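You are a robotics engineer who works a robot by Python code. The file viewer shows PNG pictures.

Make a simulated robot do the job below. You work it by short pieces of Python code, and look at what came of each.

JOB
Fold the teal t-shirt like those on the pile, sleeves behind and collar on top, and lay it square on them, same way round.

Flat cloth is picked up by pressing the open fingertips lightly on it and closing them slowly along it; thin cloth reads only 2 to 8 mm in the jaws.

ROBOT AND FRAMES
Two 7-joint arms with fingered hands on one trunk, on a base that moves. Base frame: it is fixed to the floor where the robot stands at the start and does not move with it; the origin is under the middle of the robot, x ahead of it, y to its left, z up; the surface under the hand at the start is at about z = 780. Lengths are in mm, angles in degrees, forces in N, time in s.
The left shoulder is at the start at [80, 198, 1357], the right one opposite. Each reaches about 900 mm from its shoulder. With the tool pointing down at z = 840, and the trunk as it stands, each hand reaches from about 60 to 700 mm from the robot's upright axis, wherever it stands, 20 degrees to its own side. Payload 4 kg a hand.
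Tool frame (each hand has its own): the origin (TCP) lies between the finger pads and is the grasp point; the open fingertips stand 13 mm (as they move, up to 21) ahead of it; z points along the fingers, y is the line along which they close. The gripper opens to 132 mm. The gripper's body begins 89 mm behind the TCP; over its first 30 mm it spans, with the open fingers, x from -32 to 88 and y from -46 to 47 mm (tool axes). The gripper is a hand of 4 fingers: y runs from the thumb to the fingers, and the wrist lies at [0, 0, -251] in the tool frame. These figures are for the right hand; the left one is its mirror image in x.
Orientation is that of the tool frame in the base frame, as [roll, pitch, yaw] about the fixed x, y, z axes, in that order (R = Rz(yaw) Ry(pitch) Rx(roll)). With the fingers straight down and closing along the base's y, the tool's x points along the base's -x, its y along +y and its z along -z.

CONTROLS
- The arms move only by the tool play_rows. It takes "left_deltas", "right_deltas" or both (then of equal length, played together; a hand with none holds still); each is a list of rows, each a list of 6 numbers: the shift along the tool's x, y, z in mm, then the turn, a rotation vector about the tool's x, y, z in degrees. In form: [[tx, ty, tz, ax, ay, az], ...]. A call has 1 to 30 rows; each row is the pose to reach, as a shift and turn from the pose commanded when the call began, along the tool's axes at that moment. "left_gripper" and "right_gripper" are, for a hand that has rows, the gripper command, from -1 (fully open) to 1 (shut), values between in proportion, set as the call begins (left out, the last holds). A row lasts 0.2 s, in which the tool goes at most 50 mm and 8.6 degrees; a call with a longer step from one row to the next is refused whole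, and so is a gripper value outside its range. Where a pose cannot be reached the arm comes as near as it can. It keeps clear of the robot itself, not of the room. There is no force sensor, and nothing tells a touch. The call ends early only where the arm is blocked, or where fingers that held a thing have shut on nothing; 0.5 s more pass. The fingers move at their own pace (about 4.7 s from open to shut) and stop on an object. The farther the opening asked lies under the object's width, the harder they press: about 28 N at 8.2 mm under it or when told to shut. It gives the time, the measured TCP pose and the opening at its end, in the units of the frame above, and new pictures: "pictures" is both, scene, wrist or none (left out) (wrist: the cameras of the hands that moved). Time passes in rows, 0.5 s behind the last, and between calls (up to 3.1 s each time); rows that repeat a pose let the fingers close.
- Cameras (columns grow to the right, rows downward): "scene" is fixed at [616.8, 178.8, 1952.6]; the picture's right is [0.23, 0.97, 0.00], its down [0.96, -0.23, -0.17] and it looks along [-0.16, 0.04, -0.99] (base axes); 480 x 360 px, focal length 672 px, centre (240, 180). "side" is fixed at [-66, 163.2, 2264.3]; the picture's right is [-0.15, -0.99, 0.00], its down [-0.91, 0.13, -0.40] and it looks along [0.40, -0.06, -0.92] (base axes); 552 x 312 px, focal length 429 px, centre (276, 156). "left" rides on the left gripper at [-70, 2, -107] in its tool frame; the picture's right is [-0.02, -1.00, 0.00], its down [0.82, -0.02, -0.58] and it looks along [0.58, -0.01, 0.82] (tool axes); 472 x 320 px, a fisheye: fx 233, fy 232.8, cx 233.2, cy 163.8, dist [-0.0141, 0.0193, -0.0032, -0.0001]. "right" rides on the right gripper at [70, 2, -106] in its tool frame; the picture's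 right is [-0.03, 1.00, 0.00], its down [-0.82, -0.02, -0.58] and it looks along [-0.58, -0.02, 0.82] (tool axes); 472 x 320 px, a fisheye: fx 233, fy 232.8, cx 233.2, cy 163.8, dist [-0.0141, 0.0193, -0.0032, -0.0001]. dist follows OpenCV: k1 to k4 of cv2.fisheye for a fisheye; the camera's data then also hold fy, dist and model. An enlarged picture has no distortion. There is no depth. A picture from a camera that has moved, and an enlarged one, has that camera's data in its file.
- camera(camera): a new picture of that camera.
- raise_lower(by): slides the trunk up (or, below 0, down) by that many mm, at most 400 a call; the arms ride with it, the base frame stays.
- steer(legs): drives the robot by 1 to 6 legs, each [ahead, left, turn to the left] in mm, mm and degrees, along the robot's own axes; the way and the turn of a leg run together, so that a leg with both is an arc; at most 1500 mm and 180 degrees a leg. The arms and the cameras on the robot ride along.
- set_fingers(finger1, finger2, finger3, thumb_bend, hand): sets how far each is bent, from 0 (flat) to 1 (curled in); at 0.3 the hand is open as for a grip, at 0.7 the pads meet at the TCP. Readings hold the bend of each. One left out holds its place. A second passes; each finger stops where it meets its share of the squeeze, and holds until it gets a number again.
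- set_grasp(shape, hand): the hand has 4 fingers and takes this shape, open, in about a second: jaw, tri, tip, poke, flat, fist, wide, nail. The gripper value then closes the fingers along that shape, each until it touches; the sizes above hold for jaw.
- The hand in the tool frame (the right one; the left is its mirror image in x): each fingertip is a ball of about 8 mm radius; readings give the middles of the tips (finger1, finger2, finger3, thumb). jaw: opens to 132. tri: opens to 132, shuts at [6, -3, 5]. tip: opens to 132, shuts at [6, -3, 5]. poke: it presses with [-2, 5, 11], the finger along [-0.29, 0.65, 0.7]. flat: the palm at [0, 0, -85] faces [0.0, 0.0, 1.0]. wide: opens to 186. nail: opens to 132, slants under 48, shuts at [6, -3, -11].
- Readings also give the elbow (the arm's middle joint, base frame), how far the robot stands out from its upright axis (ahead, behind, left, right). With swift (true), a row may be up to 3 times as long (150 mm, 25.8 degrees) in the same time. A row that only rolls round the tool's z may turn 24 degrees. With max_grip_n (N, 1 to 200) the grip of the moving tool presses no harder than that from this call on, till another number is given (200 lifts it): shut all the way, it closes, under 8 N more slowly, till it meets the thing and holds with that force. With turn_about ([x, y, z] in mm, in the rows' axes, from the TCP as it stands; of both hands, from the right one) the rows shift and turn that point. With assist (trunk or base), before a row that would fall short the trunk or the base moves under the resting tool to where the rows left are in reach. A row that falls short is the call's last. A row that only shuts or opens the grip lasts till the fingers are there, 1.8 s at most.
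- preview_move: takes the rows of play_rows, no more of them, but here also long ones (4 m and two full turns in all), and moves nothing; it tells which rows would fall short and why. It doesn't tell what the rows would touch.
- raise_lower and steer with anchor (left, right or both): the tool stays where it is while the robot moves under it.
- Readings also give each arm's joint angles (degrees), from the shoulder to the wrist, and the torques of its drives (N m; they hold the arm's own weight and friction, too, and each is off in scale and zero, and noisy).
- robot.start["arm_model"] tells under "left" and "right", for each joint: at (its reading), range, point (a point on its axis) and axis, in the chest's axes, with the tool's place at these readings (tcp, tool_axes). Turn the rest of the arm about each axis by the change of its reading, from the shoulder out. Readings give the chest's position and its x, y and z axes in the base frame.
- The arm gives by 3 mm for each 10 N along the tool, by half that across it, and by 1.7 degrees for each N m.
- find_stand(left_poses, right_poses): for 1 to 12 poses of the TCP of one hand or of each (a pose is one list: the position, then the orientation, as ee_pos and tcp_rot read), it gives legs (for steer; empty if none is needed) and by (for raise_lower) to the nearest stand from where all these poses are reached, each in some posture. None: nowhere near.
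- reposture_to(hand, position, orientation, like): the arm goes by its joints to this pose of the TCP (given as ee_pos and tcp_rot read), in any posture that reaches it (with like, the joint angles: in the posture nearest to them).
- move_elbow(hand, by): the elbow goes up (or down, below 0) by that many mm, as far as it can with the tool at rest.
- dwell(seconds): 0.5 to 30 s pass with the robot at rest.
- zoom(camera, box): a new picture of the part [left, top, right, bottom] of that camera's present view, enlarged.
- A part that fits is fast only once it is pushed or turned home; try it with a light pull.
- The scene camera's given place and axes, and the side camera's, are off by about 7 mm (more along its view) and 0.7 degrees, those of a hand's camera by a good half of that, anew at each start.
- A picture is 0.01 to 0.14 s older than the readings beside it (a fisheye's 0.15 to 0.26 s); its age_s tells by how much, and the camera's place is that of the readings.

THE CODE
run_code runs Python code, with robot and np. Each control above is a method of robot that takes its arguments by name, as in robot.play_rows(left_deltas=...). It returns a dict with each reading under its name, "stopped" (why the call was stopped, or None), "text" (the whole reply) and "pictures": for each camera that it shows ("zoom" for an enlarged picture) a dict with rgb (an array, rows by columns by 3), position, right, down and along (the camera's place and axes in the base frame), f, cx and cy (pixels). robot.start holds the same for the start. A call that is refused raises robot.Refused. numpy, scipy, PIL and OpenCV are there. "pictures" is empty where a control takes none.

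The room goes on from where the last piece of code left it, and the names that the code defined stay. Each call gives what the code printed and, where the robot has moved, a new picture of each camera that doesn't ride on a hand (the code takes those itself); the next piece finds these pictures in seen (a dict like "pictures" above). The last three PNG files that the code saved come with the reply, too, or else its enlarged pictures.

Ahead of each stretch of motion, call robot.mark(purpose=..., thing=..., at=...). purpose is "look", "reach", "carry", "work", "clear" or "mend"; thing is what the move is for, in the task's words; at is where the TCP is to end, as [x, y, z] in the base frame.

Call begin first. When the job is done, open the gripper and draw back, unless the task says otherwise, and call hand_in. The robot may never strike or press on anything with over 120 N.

Request:
begin()

```text
The code runs in /workdir/runs/start0.
t: 0.0
left_ee_pos: [392.9, 355.8, 979.2]
left_tcp_rot: [179.9, 0.0, -180.0]
left_finger_gap: 131.9
left_shape: jaw
left_bend: [0.3, 0.3, 0.3, 0.3]
left_fingertips: [[-18.3, 74.1, 5.4], [17.0, 74.0, 5.5], [17.8, -74.6, 5.0], [-18.0, -74.6, 6.0]]
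left_joint angles: [26.8, -37.0, 88.7, 60.9, 59.7, -147.5, 122.9]
left_joint torques: [-1.51, 8.41, 10.0, 5.0, 0.08, 0.15, 0.2]
left_elbow: [127.0, 221.0, 1147.0]
right_ee_pos: [388.5, -15.5, 1020.0]
right_tcp_rot: [180.0, 0.0, 180.0]
right_finger_gap: 131.9
right_shape: jaw
right_bend: [0.3, 0.3, 0.3, 0.3]
right_fingertips: [[17.8, 74.1, 5.0], [-17.9, 74.6, 4.9], [-17.9, -74.1, 4.8], [18.0, -74.1, 4.3]]
right_joint angles: [-30.6, -33.2, 91.9, 59.4, 105.8, 163.9, 46.4]
right_joint torques: [-2.11, 6.37, 14.11, 7.41, -0.2, 0.19, 0.14]
right_elbow: [141.0, -161.9, 1160.0]
trunk travel left (down, up): [-767.0, 73.0]
robot x, y, heading: [0.4, 3.3, -0.2]
stands out: [490.0, 280.0, 440.0, 320.0]
chest position: [1.8, 0.9, 1357.1]
chest axes: [[1.0, 0.0, -0.0013], [0.0, 1.0, -0.0007], [0.0013, 0.0007, 1.0]]
at 0 s; pictures: scene, side
```

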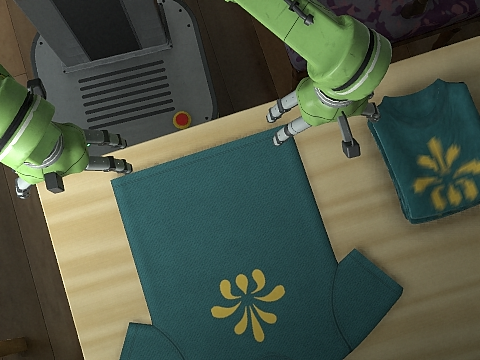

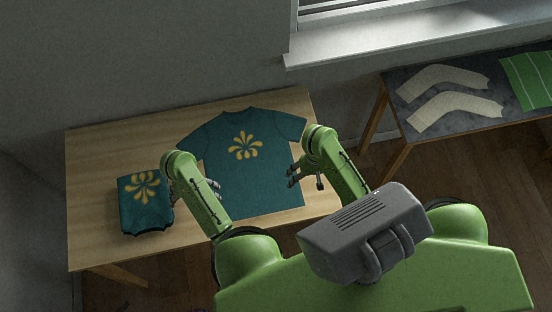

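```python
from PIL import Image
import numpy as np, json
print(robot.start.keys())
for k,v in robot.start['pictures'].items():
    print(k,{a:(b if a!='rgb' else b.shape) for a,b in v.items()})
print(robot.start['arm_model'])
def sv(p,name,s=1):
    im=Image.fromarray(np.asarray(p['rgb']).astype(np.uint8))
    if s!=1: im=im.resize((int(im.width*s),int(im.height*s)),Image.LANCZOS)
    im.save(name)
z1=robot.zoom(camera='side',box=[60,80,340,280])
sv(z1['pictures']['zoom'],'a.png',2)
print({a:(b if a!='rgb' else b.shape) for a,b in z1['pictures']['zoom'].items()})
z2=robot.zoom(camera='scene',box=[340,60,480,240])
sv(z2['pictures']['zoom'],'b.png',2)
z3=robot.zoom(camera='side',box=[100,160,190,250])
sv(z3['pictures']['zoom'],'c.png',2)
```

```text
dict_keys(['stopped', 'text', 't', 'left_ee_pos', 'left_tcp_rot', 'left_finger_gap', 'left_shape', 'left_bend', 'left_fingertips', 'left_joint angles', 'left_joint torques', 'left_elbow', 'right_ee_pos', 'right_tcp_rot', 'right_finger_gap', 'right_shape', 'right_bend', 'right_fingertips', 'right_joint angles', 'right_joint torques', 'right_elbow', 'trunk travel left (down, up)', 'robot x, y, heading', 'stands out', 'chest position', 'chest axes', 'pictures', 'arm_model'])
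scene {'position': array([ 616.8,  178.8, 1952.6]), 'right': array([0.2329, 0.9725, 0.    ]), 'down': array([ 0.959 , -0.2297, -0.1662]), 'along': array([-0.1616,  0.0387, -0.9861]), 'f': 671.8, 'cx': 240.0, 'cy': 180.0, 'age_s': 0.124, 'rgb': (360, 480, 3)}
right {'position': array([ 319. ,  -13.8, 1126.7]), 'right': array([2.300e-02, 9.998e-01, 1.000e-04]), 'down': array([ 0.8161, -0.0189,  0.5776]), 'along': array([ 0.5774, -0.0131, -0.8164]), 'f': 233.0, 'cx': 233.2, 'cy': 163.8, 'fy': 232.8, 'dist': array([-0.0141,  0.0193, -0.0032, -0.0001]), 'model': 'fisheye', 'age_s': 0.233, 'rgb': (320, 472, 3)}
left {'position': array([ 462.6,  356.8, 1085.4]), 'right': array([ 0.0265, -0.9996, -0.002 ]), 'down': array([-0.8166, -0.0229,  0.5767]), 'along': array([-0.5765, -0.0137, -0.817 ]), 'f': 233.0, 'cx': 233.2, 'cy': 163.8, 'fy': 232.8, 'dist': array([-0.0141,  0.0193, -0.0032, -0.0001]), 'model': 'fisheye', 'age_s': 0.23, 'rgb': (320, 472, 3)}
side {'position': array([ -66. ,  163.2, 2264.3]), 'right': array([-0.1456, -0.9893,  0.    ]), 'down': array([-0.9069,  0.1335, -0.3996]), 'along': array([ 0.3954, -0.0582, -0.9167]), 'f': 428.6, 'cx': 276.0, 'cy': 156.0, 'age_s': 0.107, 'rgb': (312, 552, 3)}
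{'left': {'at': [26.79, -37.02, 88.71, 60.94, 59.7, -147.49, 122.9], 'range': [[-107.0, 107.0], [-66.0, 124.0], [-26.0, 95.0], [2.0, 147.0], [-164.0, 164.0], [-164.0, 164.0], [-172.0, 172.0]], 'point': [[78.1, 196.6, 100.4], [78.2, 196.6, 0.4], [-11.8, 151.2, -133.9], [125.8, 220.7, -209.5], [218.6, 267.5, -205.0], [389.5, 353.8, -124.9], [389.7, 354.0, -194.9]], 'axis': [[-0.0013, -0.0007, 1.0], [0.4507, -0.8927, 0.0], [0.4507, -0.8927, 0.0], [0.4507, -0.8927, 0.0], [-0.8234, -0.4158, -0.3862], [-0.4727, -0.7281, 0.4965], [-0.0034, -0.0028, 1.0]], 'slides': [False, False, False, False, False, False, False], 'tcp': [390.3, 354.5, -376.2], 'tool_axes': [[-1.0, 0.0009, -0.0034], [0.0008, 1.0, 0.0028], [0.0034, 0.0028, -1.0]]}, 'right': {'at': [-30.58, -33.17, 91.86, 59.4, 105.79, 163.87, 46.38], 'range': [[-107.0, 107.0], [-66.0, 124.0], [-26.0, 95.0], [2.0, 147.0], [-164.0, 164.0], [-164.0, 164.0], [-172.0, 172.0]], 'point': [[78.1, -198.5, 100.2], [78.2, -198.4, 0.1], [-0.7, -245.1, -140.6], [139.0, -162.5, -196.9], [227.8, -110.1, -182.5], [385.2, -17.0, -84.6], [385.4, -17.0, -154.6]], 'axis': [[0.0013, 0.0007, -1.0], [0.5087, -0.8609, 0.0001], [0.5087, -0.8609, 0.0001], [0.5087, -0.8609, 0.0001], [0.7589, 0.4485, 0.4721], [0.5984, 0.6272, -0.4985], [0.0022, 0.0006, -1.0]], 'slides': [False, False, False, False, False, False, False], 'tcp': [385.8, -16.9, -335.9], 'tool_axes': [[-1.0, -0.0001, -0.0022], [-0.0001, 1.0, 0.0006], [0.0022, 0.0006, -1.0]]}}
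{'position': array([ -66. ,  163.2, 2264.3]), 'right': array([-0.1456, -0.9893,  0.    ]), 'down': array([-0.9069,  0.1335, -0.3996]), 'along': array([ 0.3954, -0.0582, -0.9167]), 'f': 668.6, 'cx': 394.6, 'cy': 118.6, 'age_s': 0.107, 'rgb': (312, 552, 3)}
at 0 s; pictures: a.png, b.png, c.png
```

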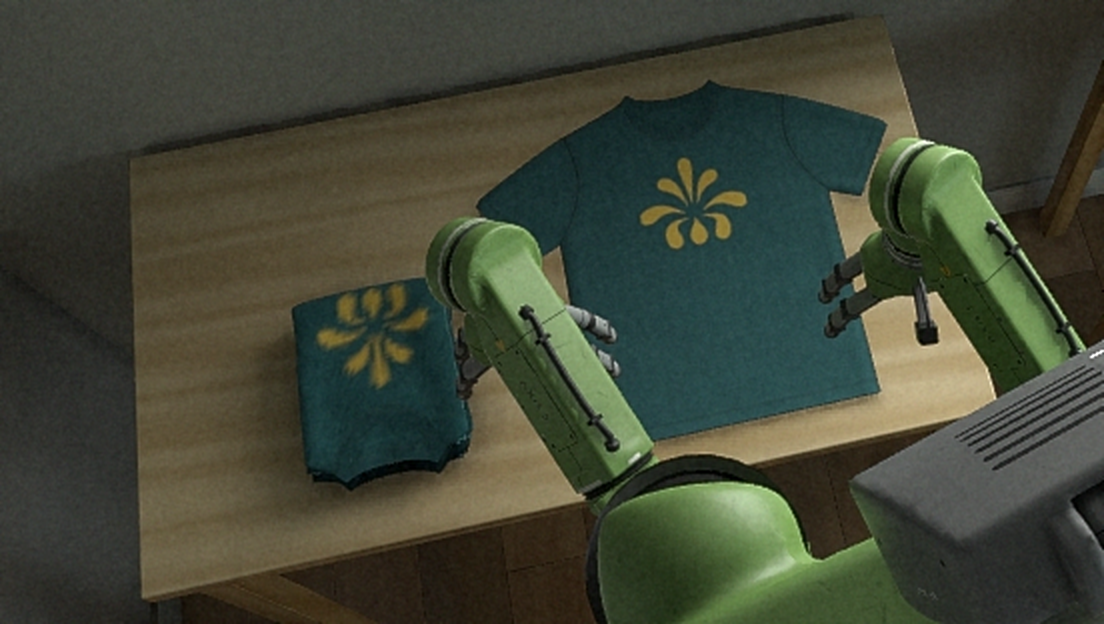

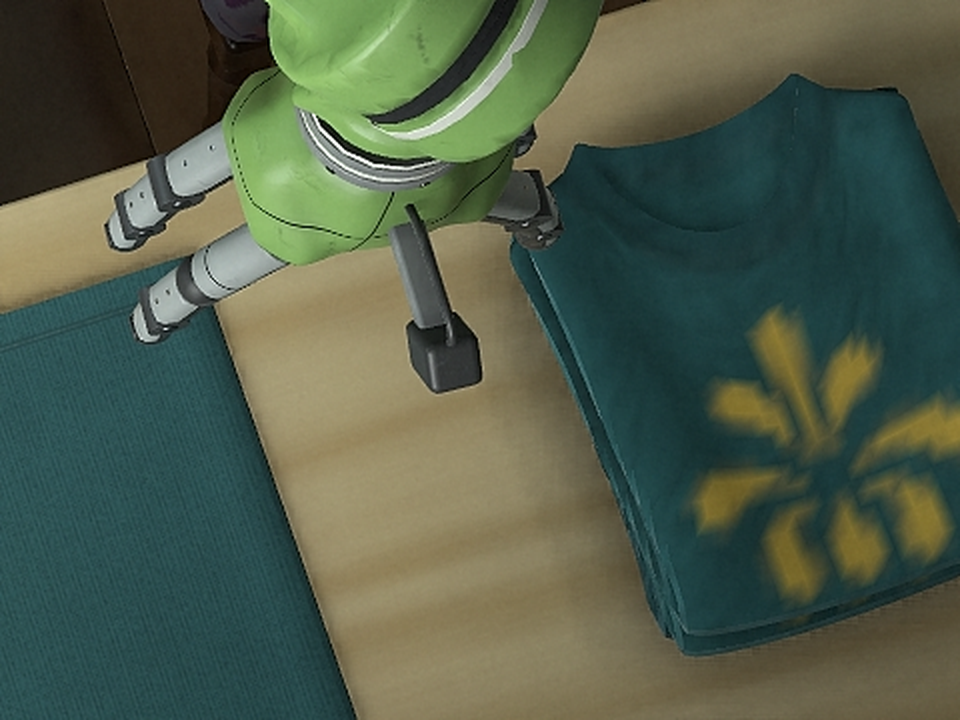

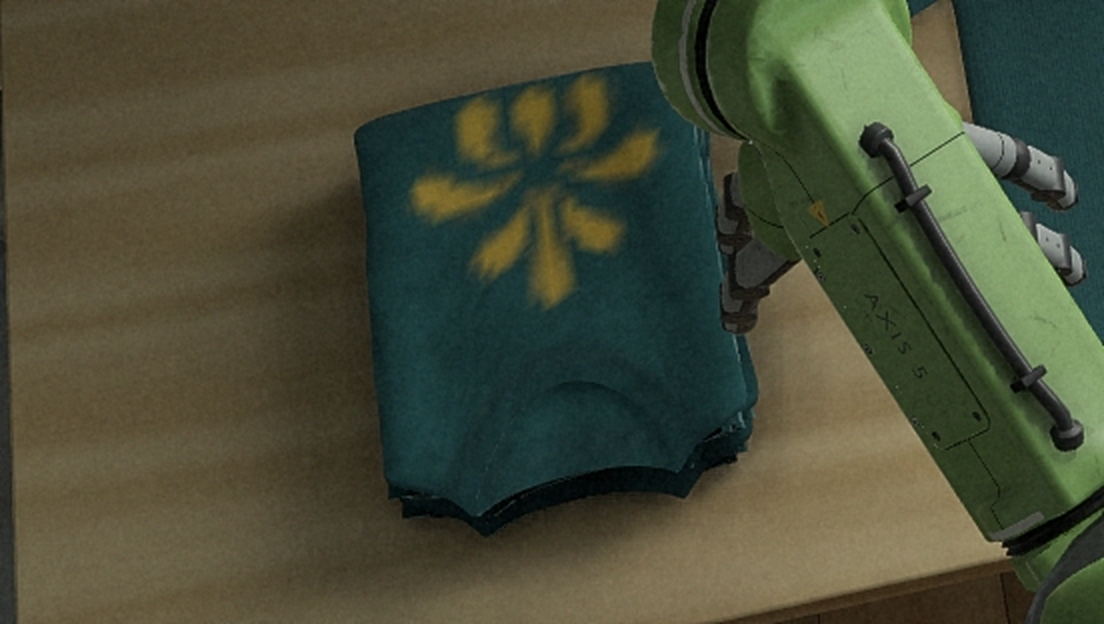

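```python
import cv2
z=robot.zoom(camera='side',box=[200,90,300,170])
sv(z['pictures']['zoom'],'a.png',2)
def proj(p,P):
    P=np.asarray(P,float)
    d=P-np.asarray(p['position'])
    x=d@np.asarray(p['right']);y=d@np.asarray(p['down']);zz=d@np.asarray(p['along'])
    if p.get('model')=='fisheye':
        r=np.hypot(x,y);th=np.arctan2(r,zz);k=p['dist']
        td=th*(1+k[0]*th**2+k[1]*th**4+k[2]*th**6+k[3]*th**8)
        s=td/np.maximum(r,1e-9)
        return np.stack([p['f']*x*s+p['cx'],p['fy']*y*s+p['cy']],-1)
    return np.stack([p['f']*x/zz+p['cx'],p['f']*y/zz+p['cy']],-1)
def ray(p,u,v):
    if p.get('model')=='fisheye':
        a=(u-p['cx'])/p['f'];b=(v-p['cy'])/p['fy'];td=np.hypot(a,b);k=p['dist'];th=td
        for i in range(20):
            th=td/(1+k[0]*th**2+k[1]*th**4+k[2]*th**6+k[3]*th**8)
        s=np.sin(th)/max(td,1e-9);l=np.array([a*s,b*s,np.cos(th)])
    else:
        l=np.array([(u-p['cx'])/p['f'],(v-p['cy'])/p['f'],1])
    d=l[0]*np.asarray(p['right'])+l[1]*np.asarray(p['down'])+l[2]*np.asarray(p['along'])
    return d/np.linalg.norm(d)
def unproj(p,u,v,z=780):
    d=ray(p,u,v);o=np.asarray(p['position']);return o+d*(z-o[2])/d[2]
def rect(p,name,xr=(200,1000),yr=(-300,900),z=780,s=1.0,grid=True,gain=1.0):
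    # top view: up = +x, left = +y
    xs=np.arange(xr[1],xr[0],-1/s);ys=np.arange(yr[1],yr[0],-1/s)
    X,Y=np.meshgrid(xs,ys,indexing='ij')
    uv=proj(p,np.stack([X,Y,np.full_like(X,z)],-1)).astype(np.float32)
    im=cv2.remap(np.asarray(p['rgb']).astype(np.uint8),uv[...,0]-0.5,uv[...,1]-0.5,cv2.INTER_CUBIC)
    im=np.clip(im.astype(float)*gain,0,255).astype(np.uint8)
    if grid:
        ov=im.copy()
        for x in range(int(np.ceil(xr[0]/100)*100),int(xr[1])+1,100):
            r=int((xr[1]-x)*s);cv2.line(ov,(0,r),(im.shape[1],r),(255,255,255),1)
        for y in range(int(np.ceil(yr[0]/100)*100),int(yr[1])+1,100):
            c=int((yr[1]-y)*s);cv2.line(ov,(c,0),(c,im.shape[0]),(255,255,255),1)
        im=cv2.addWeighted(ov,0.3,im,0.7,0)
        for x in range(int(np.ceil(xr[0]/100)*100),int(xr[1])+1,100):
            r=int((xr[1]-x)*s);cv2.putText(im,str(x),(2,r-2),cv2.FONT_HERSHEY_SIMPLEX,0.4,(255,255,0),1)
        for y in range(int(np.ceil(yr[0]/100)*100),int(yr[1])+1,100):
            c=int((yr[1]-y)*s);cv2.putText(im,str(y),(c+2,12),cv2.FONT_HERSHEY_SIMPLEX,0.4,(255,255,0),1)
    if name: Image.fromarray(im).save(name)
    return im
S0=robot.start['pictures']
rect(z1['pictures']['zoom'],'b.png',xr=(200,1100),yr=(-300,900),gain=1.5);
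rect(S0['scene'],'c.png',xr=(200,1100),yr=(-300,900),gain=1.3);
```

```text
at 0 s; pictures: a.png, b.png, c.png
```

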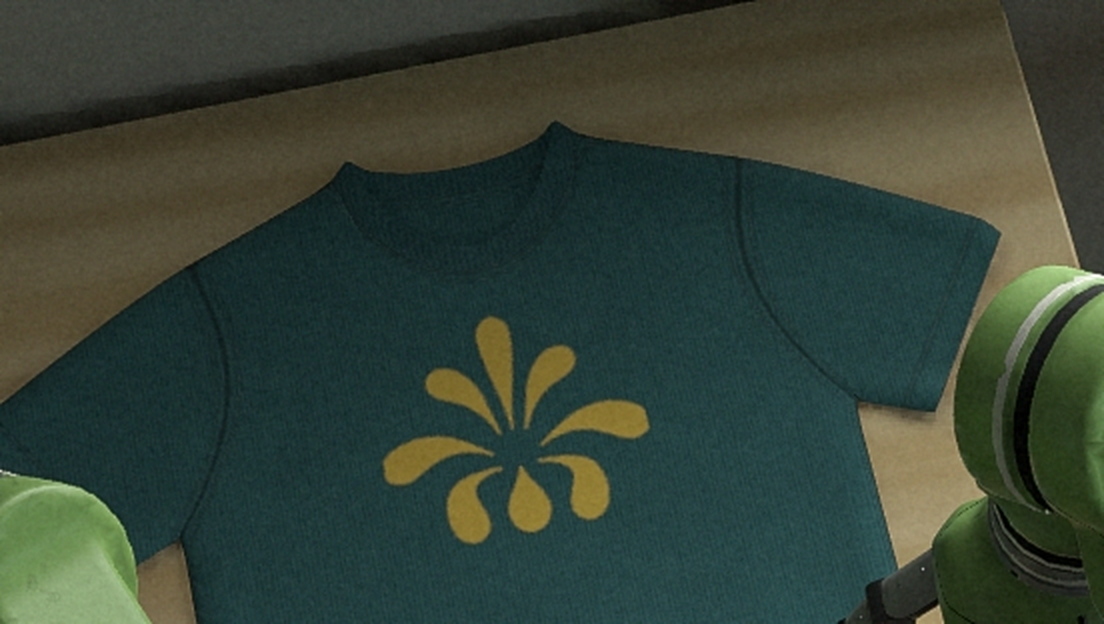

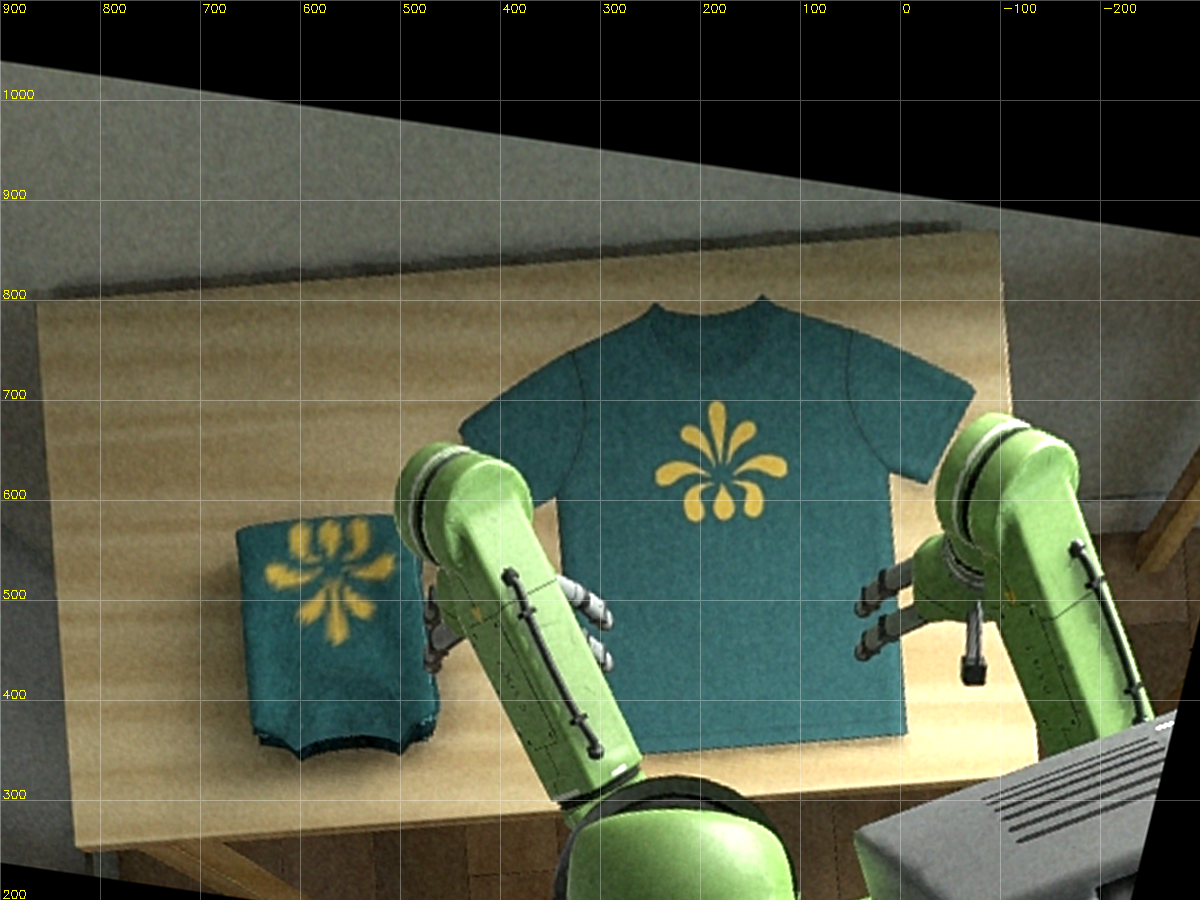

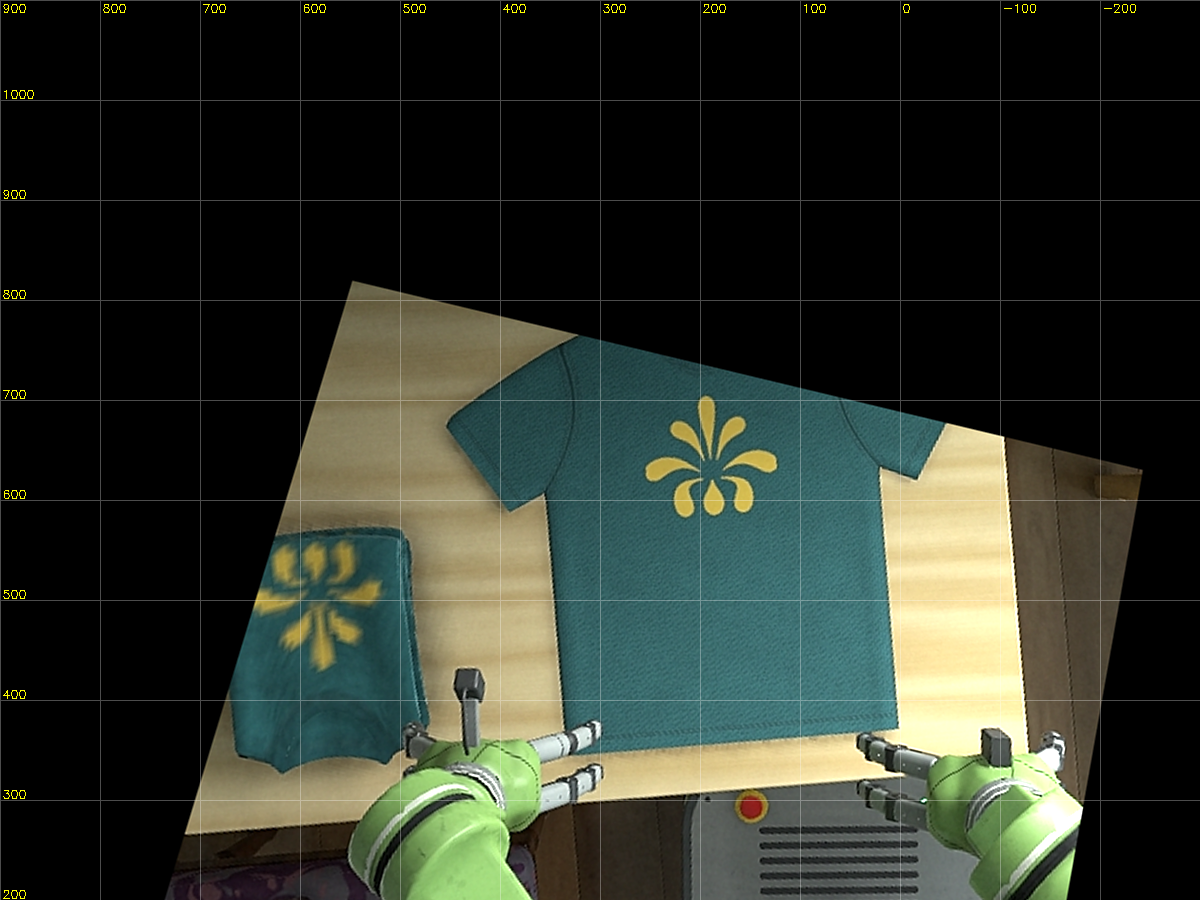

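```python
sv(S0['left'],'a.png',2.3);sv(S0['right'],'b.png',2.3)
z=robot.zoom(camera='scene',box=[0,0,260,200]); sv(z['pictures']['zoom'],'c.png',2)
```

```text
at 0 s; pictures: a.png, b.png, c.png
```

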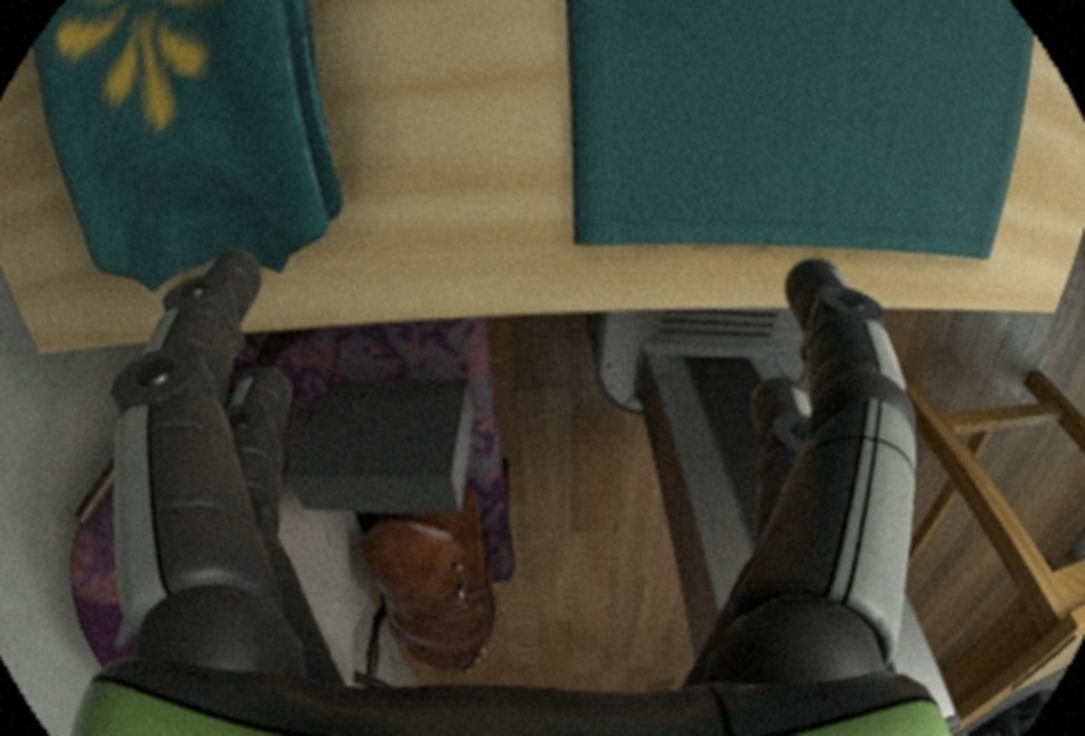

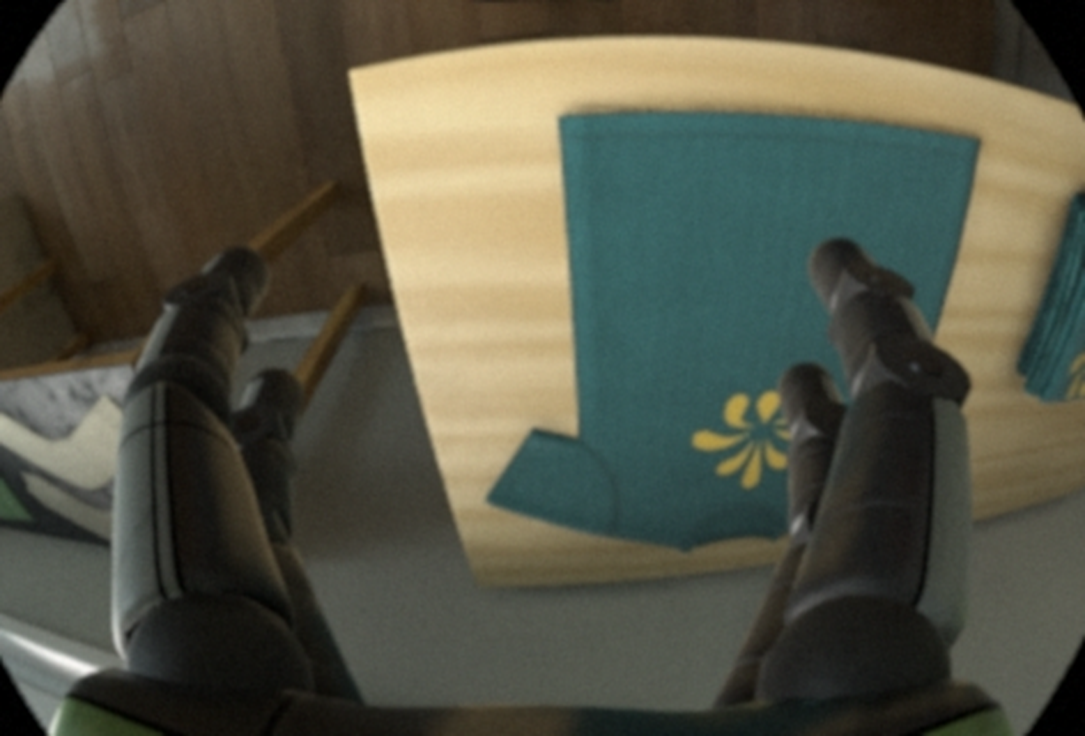

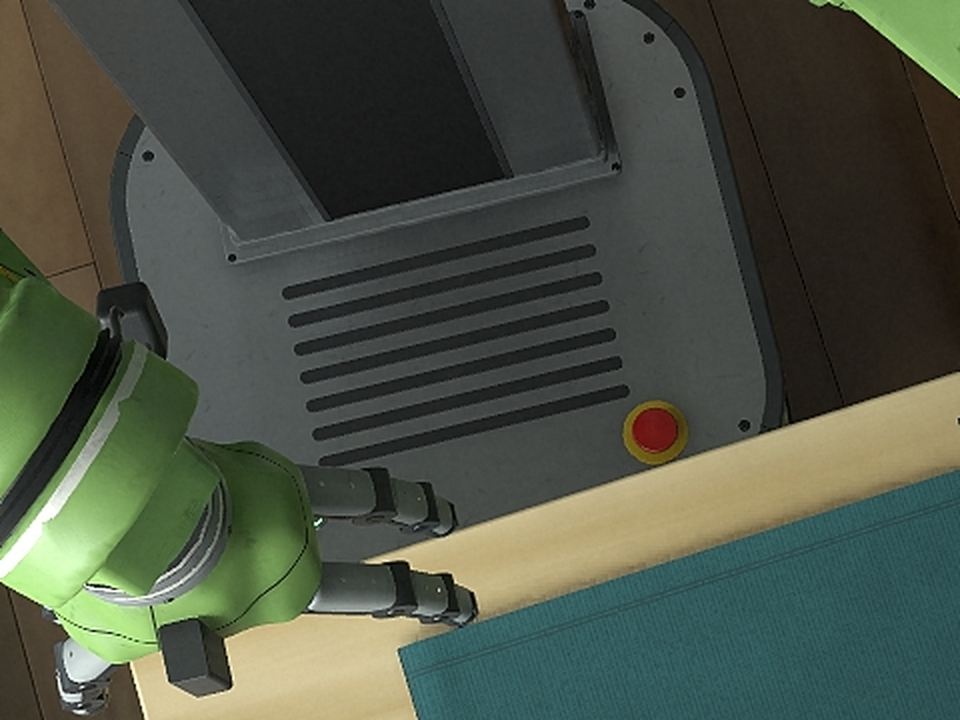

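```python
rect(S0['left'],'a.png',xr=(-700,500),yr=(-600,1100),z=0,s=0.7,gain=1.8);
z=robot.zoom(camera='left',box=[60,110,300,310]); sv(z['pictures']['zoom'],'b.png',2.2)
zs=robot.zoom(camera='scene',box=[260,0,480,120]); 
Image.fromarray(np.clip(zs['pictures']['zoom']['rgb']*2.5,0,255).astype(np.uint8)).resize((960,720)).save('c.png')
def tri(obs):
    A=np.zeros((3,3));b=np.zeros(3)
    for p,u,v in obs:
        d=ray(p,u,v);M=np.eye(3)-np.outer(d,d);A+=M;b+=M@np.asarray(p['position'])
    P=np.linalg.solve(A,b)
    res=[np.linalg.norm(np.cross(P-np.asarray(p['position']),ray(p,u,v))) for p,u,v in obs]
    return P.round(1),np.round(res,1)
L,R=S0['left'],S0['right']
print('hemL',tri([(L,575/2.3,244/2.3),(R,980/2.3,138/2.3)]))
print('hemR',tri([(L,991/2.3,257/2.3),(R,559/2.3,116/2.3)]))
print('table corner',tri([(L,1054/2.3,312/2.3),(R,349/2.3,71/2.3)]))
```

```text
hemL (array([343.7, 332.2, 782.2]), array([3.4, 3.4]))
hemR (array([368. ,  -1.9, 778.7]), array([4.3, 4.3]))
table corner (array([ 327.2, -137.2,  772. ]), array([4., 4.]))
at 0 s; pictures: a.png, b.png, c.png
```

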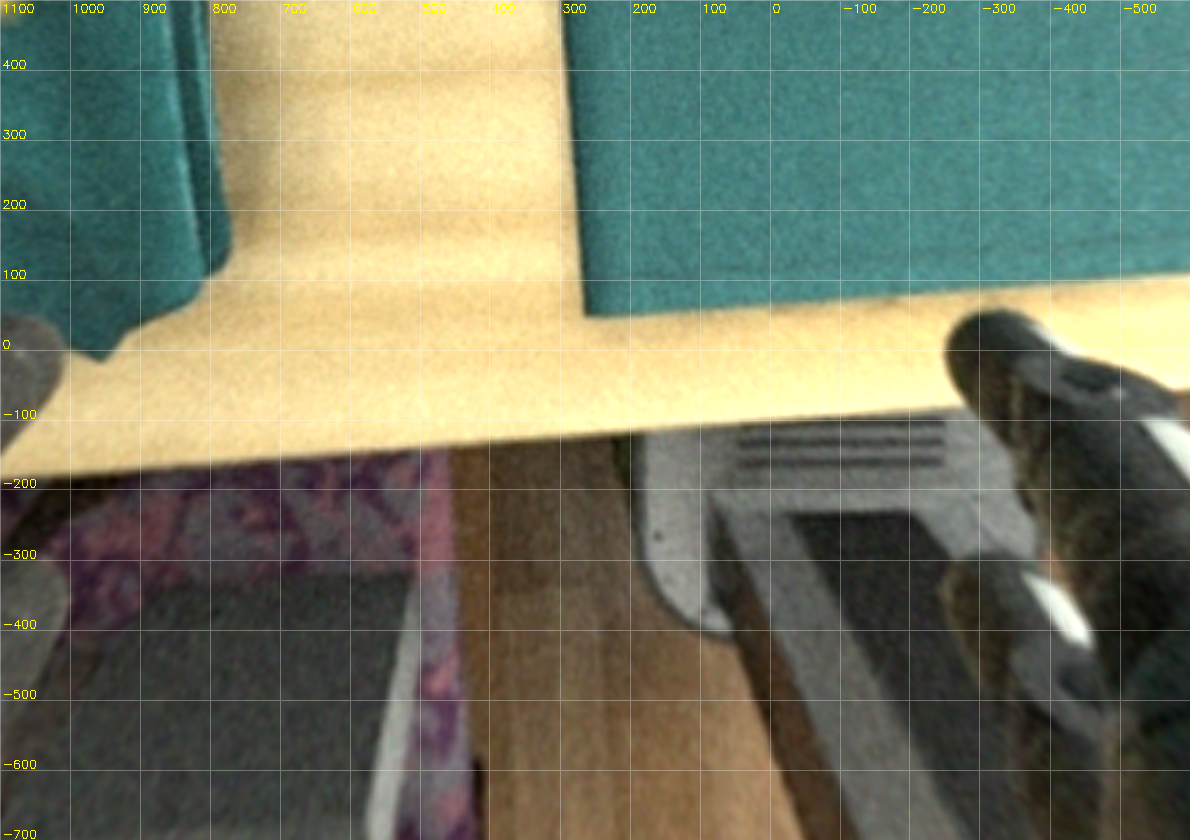

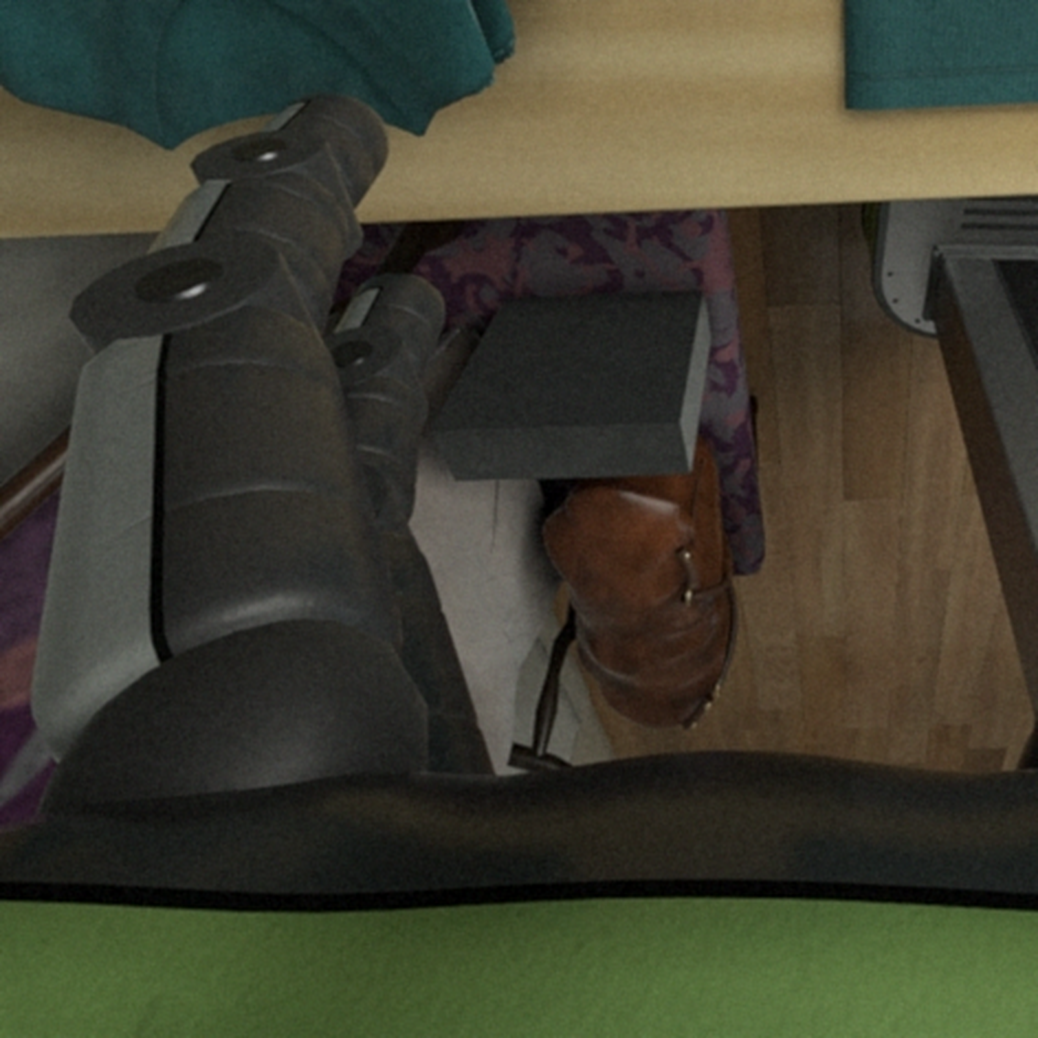

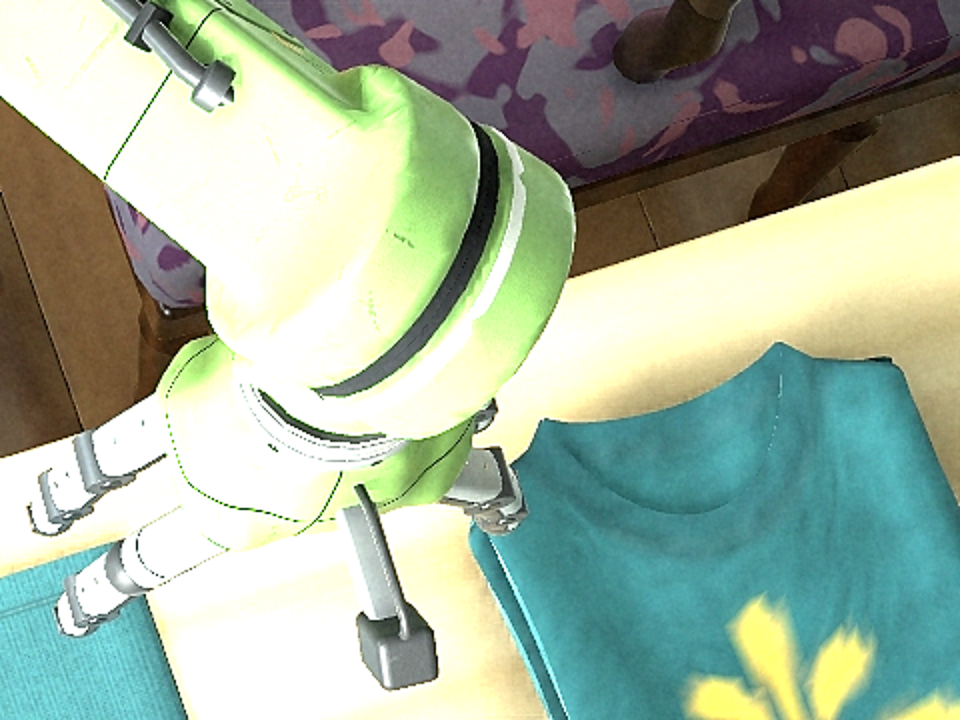

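```python
def zoomsave(cam,box,name,gain=1.0,s=2):
    z=robot.zoom(camera=cam,box=box)['pictures']['zoom']
    im=Image.fromarray(np.clip(z['rgb']*float(gain),0,255).astype(np.uint8))
    im.resize((int(im.width*s),int(im.height*s)),Image.LANCZOS).save(name)
    return z
za=zoomsave('side',[50,230,220,312],'a.png',2.2)
zb=zoomsave('side',[290,130,450,230],'b.png',2.0)
zc=zoomsave('scene',[150,0,350,150],'c.png',2.5)
```

```text
at 0 s; pictures: a.png, b.png, c.png
```

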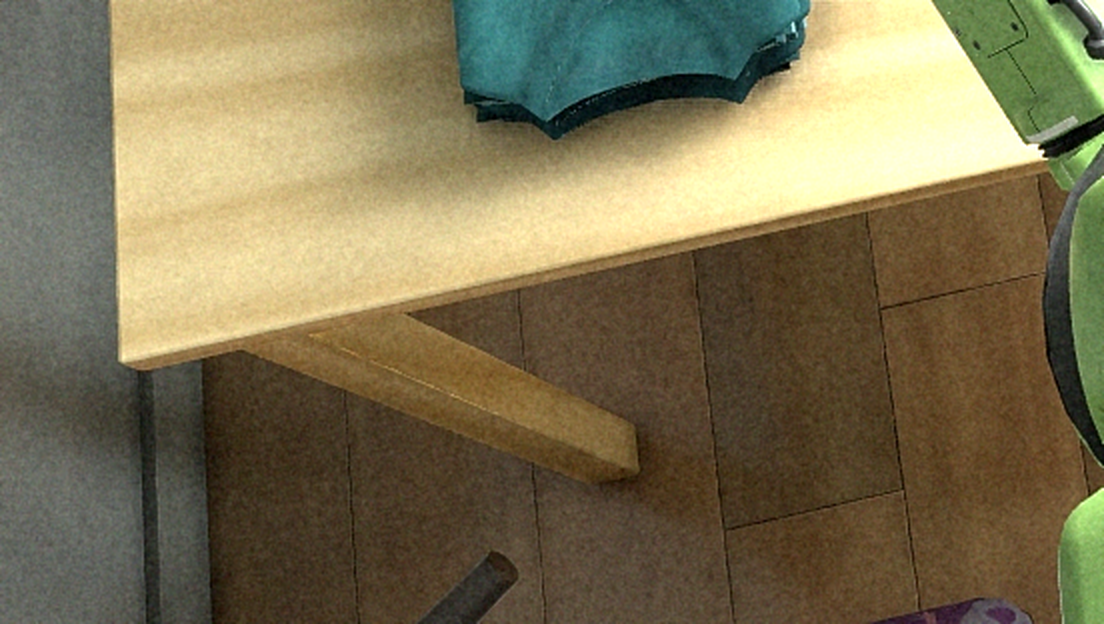

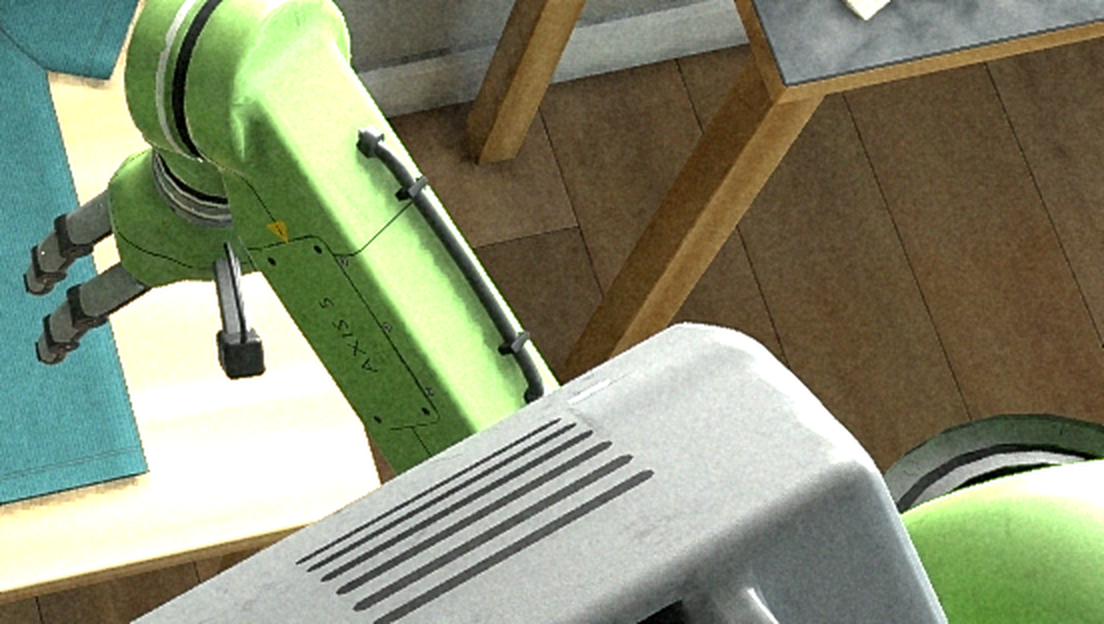

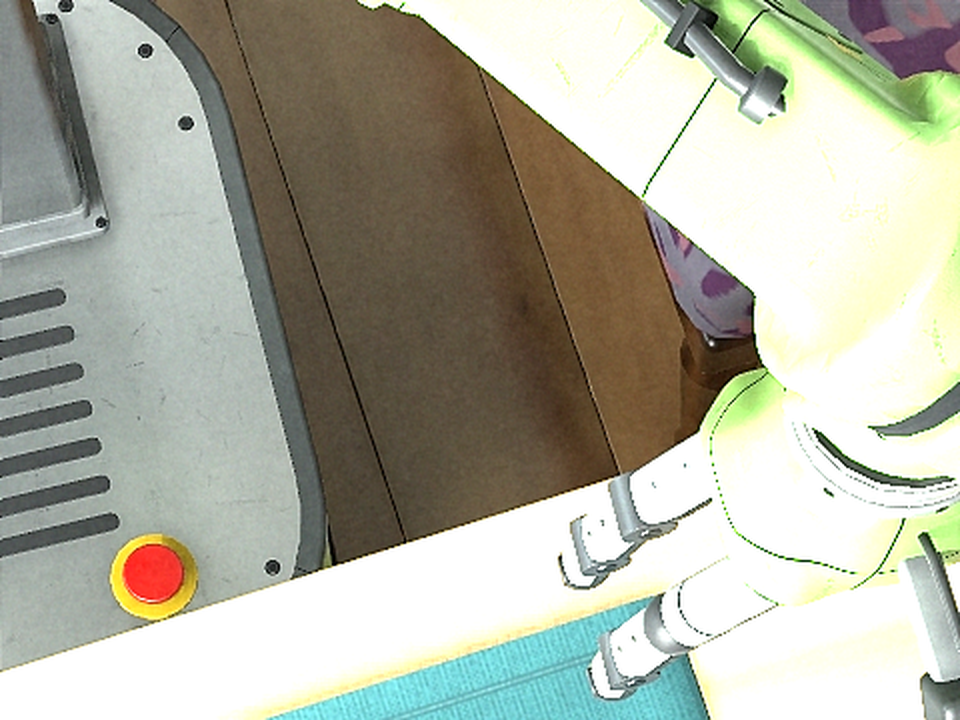

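```python
for uv in [(595,484),(640,474),(636,424)]:
    print('leg foot',unproj(za,uv[0]/2,uv[1]/2,0).round())
print('table FL corner',unproj(za,119/2,362/2,780).round())
for zz in (150,250,300):
    print('base',zz,[unproj(zc,u/2,v/2,zz).round()[:2] for u,v in [(175,25),(220,90),(275,290),(320,480),(325,550),(100,222)]])
for zz in (0,300,430):
    print('sofa',zz,[unproj(zc,u/2,v/2,zz).round()[:2] for u,v in [(645,210),(682,350),(690,385),(682,440)]])
from scipy.spatial.transform import Rotation as Rot
AM=robot.start['arm_model']
def fk(hand,q,full=False):
    m=AM[hand];Rm=np.eye(3);t=np.zeros(3);pts=[]
    for i in range(7):
        a=np.array(m['axis'][i]);a/=np.linalg.norm(a);p=np.array(m['point'][i])
        pts.append(Rm@p+t)
        Ri=Rot.from_rotvec(a*np.radians(q[i]-m['at'][i])).as_matrix()
        t=Rm@(p-Ri@p)+t;Rm=Rm@Ri
    P=Rm@np.array(m['tcp'])+t;Rt=Rm@np.array(m['tool_axes']).T
    return (P,Rt,np.array(pts)) if full else (P,Rt)
for h in('left','right'):
    p=np.array(AM[h]['point']);print(np.linalg.norm(np.diff(p,axis=0),axis=1))
print(robot.find_stand(left_poses=[[775,280,790,180,0,184]],right_poses=[[375,250,790,180,0,184]])['text'])
print(robot.find_stand(right_poses=[[780,110,790,180,0,184]],left_poses=[[385,80,790,180,0,184]])['text'])
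print(robot.find_stand(right_poses=[[560,490,830,180,0,184]],left_poses=[[560,650,830,180,0,184]])['text'])
```

```text
leg foot [274. 802.   0.]
leg foot [277. 767.   0.]
leg foot [315. 769.   0.]
table FL corner [255. 826. 780.]
base 150 [array([-205.,  219.]), array([-159.,  236.]), array([-31., 240.]), array([ 87., 239.]), array([129., 232.]), array([-95., 149.])]
base 250 [array([-159.,  217.]), array([-116.,  233.]), array([  5., 236.]), array([117., 236.]), array([156., 229.]), array([-56., 151.])]
base 300 [array([-136.,  216.]), array([-94., 231.]), array([ 23., 234.]), array([131., 234.]), array([169., 228.]), array([-36., 152.])]
sofa 0 [array([-82., 485.]), array([ 14., 485.]), array([ 37., 485.]), array([ 71., 471.])]
sofa 300 [array([ 26., 438.]), array([106., 438.]), array([126., 438.]), array([155., 426.])]
sofa 430 [array([ 72., 418.]), array([146., 418.]), array([165., 417.]), array([191., 407.])]
[100.00005    167.92155907 171.69557362 104.03042824 207.5343586
  70.00057143]
[100.1000999  167.93626767 171.78049948 104.10840504 207.4289758
  70.00028571]
legs: [[150.0, 150.0, 0.0]]
by: -200.0
legs: [[75.0, 150.0, 0.0], [0.0, 0.0, 30.0]]
by: -300.0
legs: [[150.0, 150.0, 0.0], [0.0, 0.0, 30.0]]
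by: -300.0
at 0 s; pictures: scene, side
```

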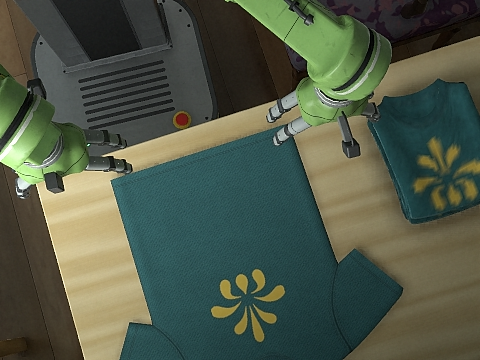

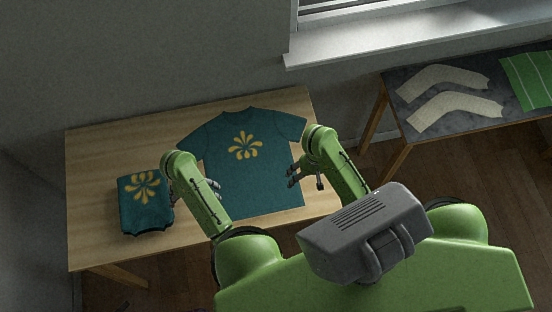

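```python
za=zoomsave('right',[130,0,330,60],'a.png',2.5,2.2)
print({k:v for k,v in za.items() if k!='rgb'},za['rgb'].shape)
zb=zoomsave('right',[400,60,472,200],'b.png',1.8,2.2)
zc=zoomsave('left',[10,0,170,140],'c.png',2.0,2.2)
```

```text
{'position': array([ 319. ,  -13.8, 1126.7]), 'right': array([2.300e-02, 9.998e-01, 1.000e-04]), 'down': array([ 0.8161, -0.0189,  0.5776]), 'along': array([ 0.5774, -0.0131, -0.8164]), 'f': 418.0, 'cx': 244.7, 'cy': 530.4, 'age_s': 0.233} (472, 472, 3)
at 0 s; pictures: a.png, b.png, c.png
```

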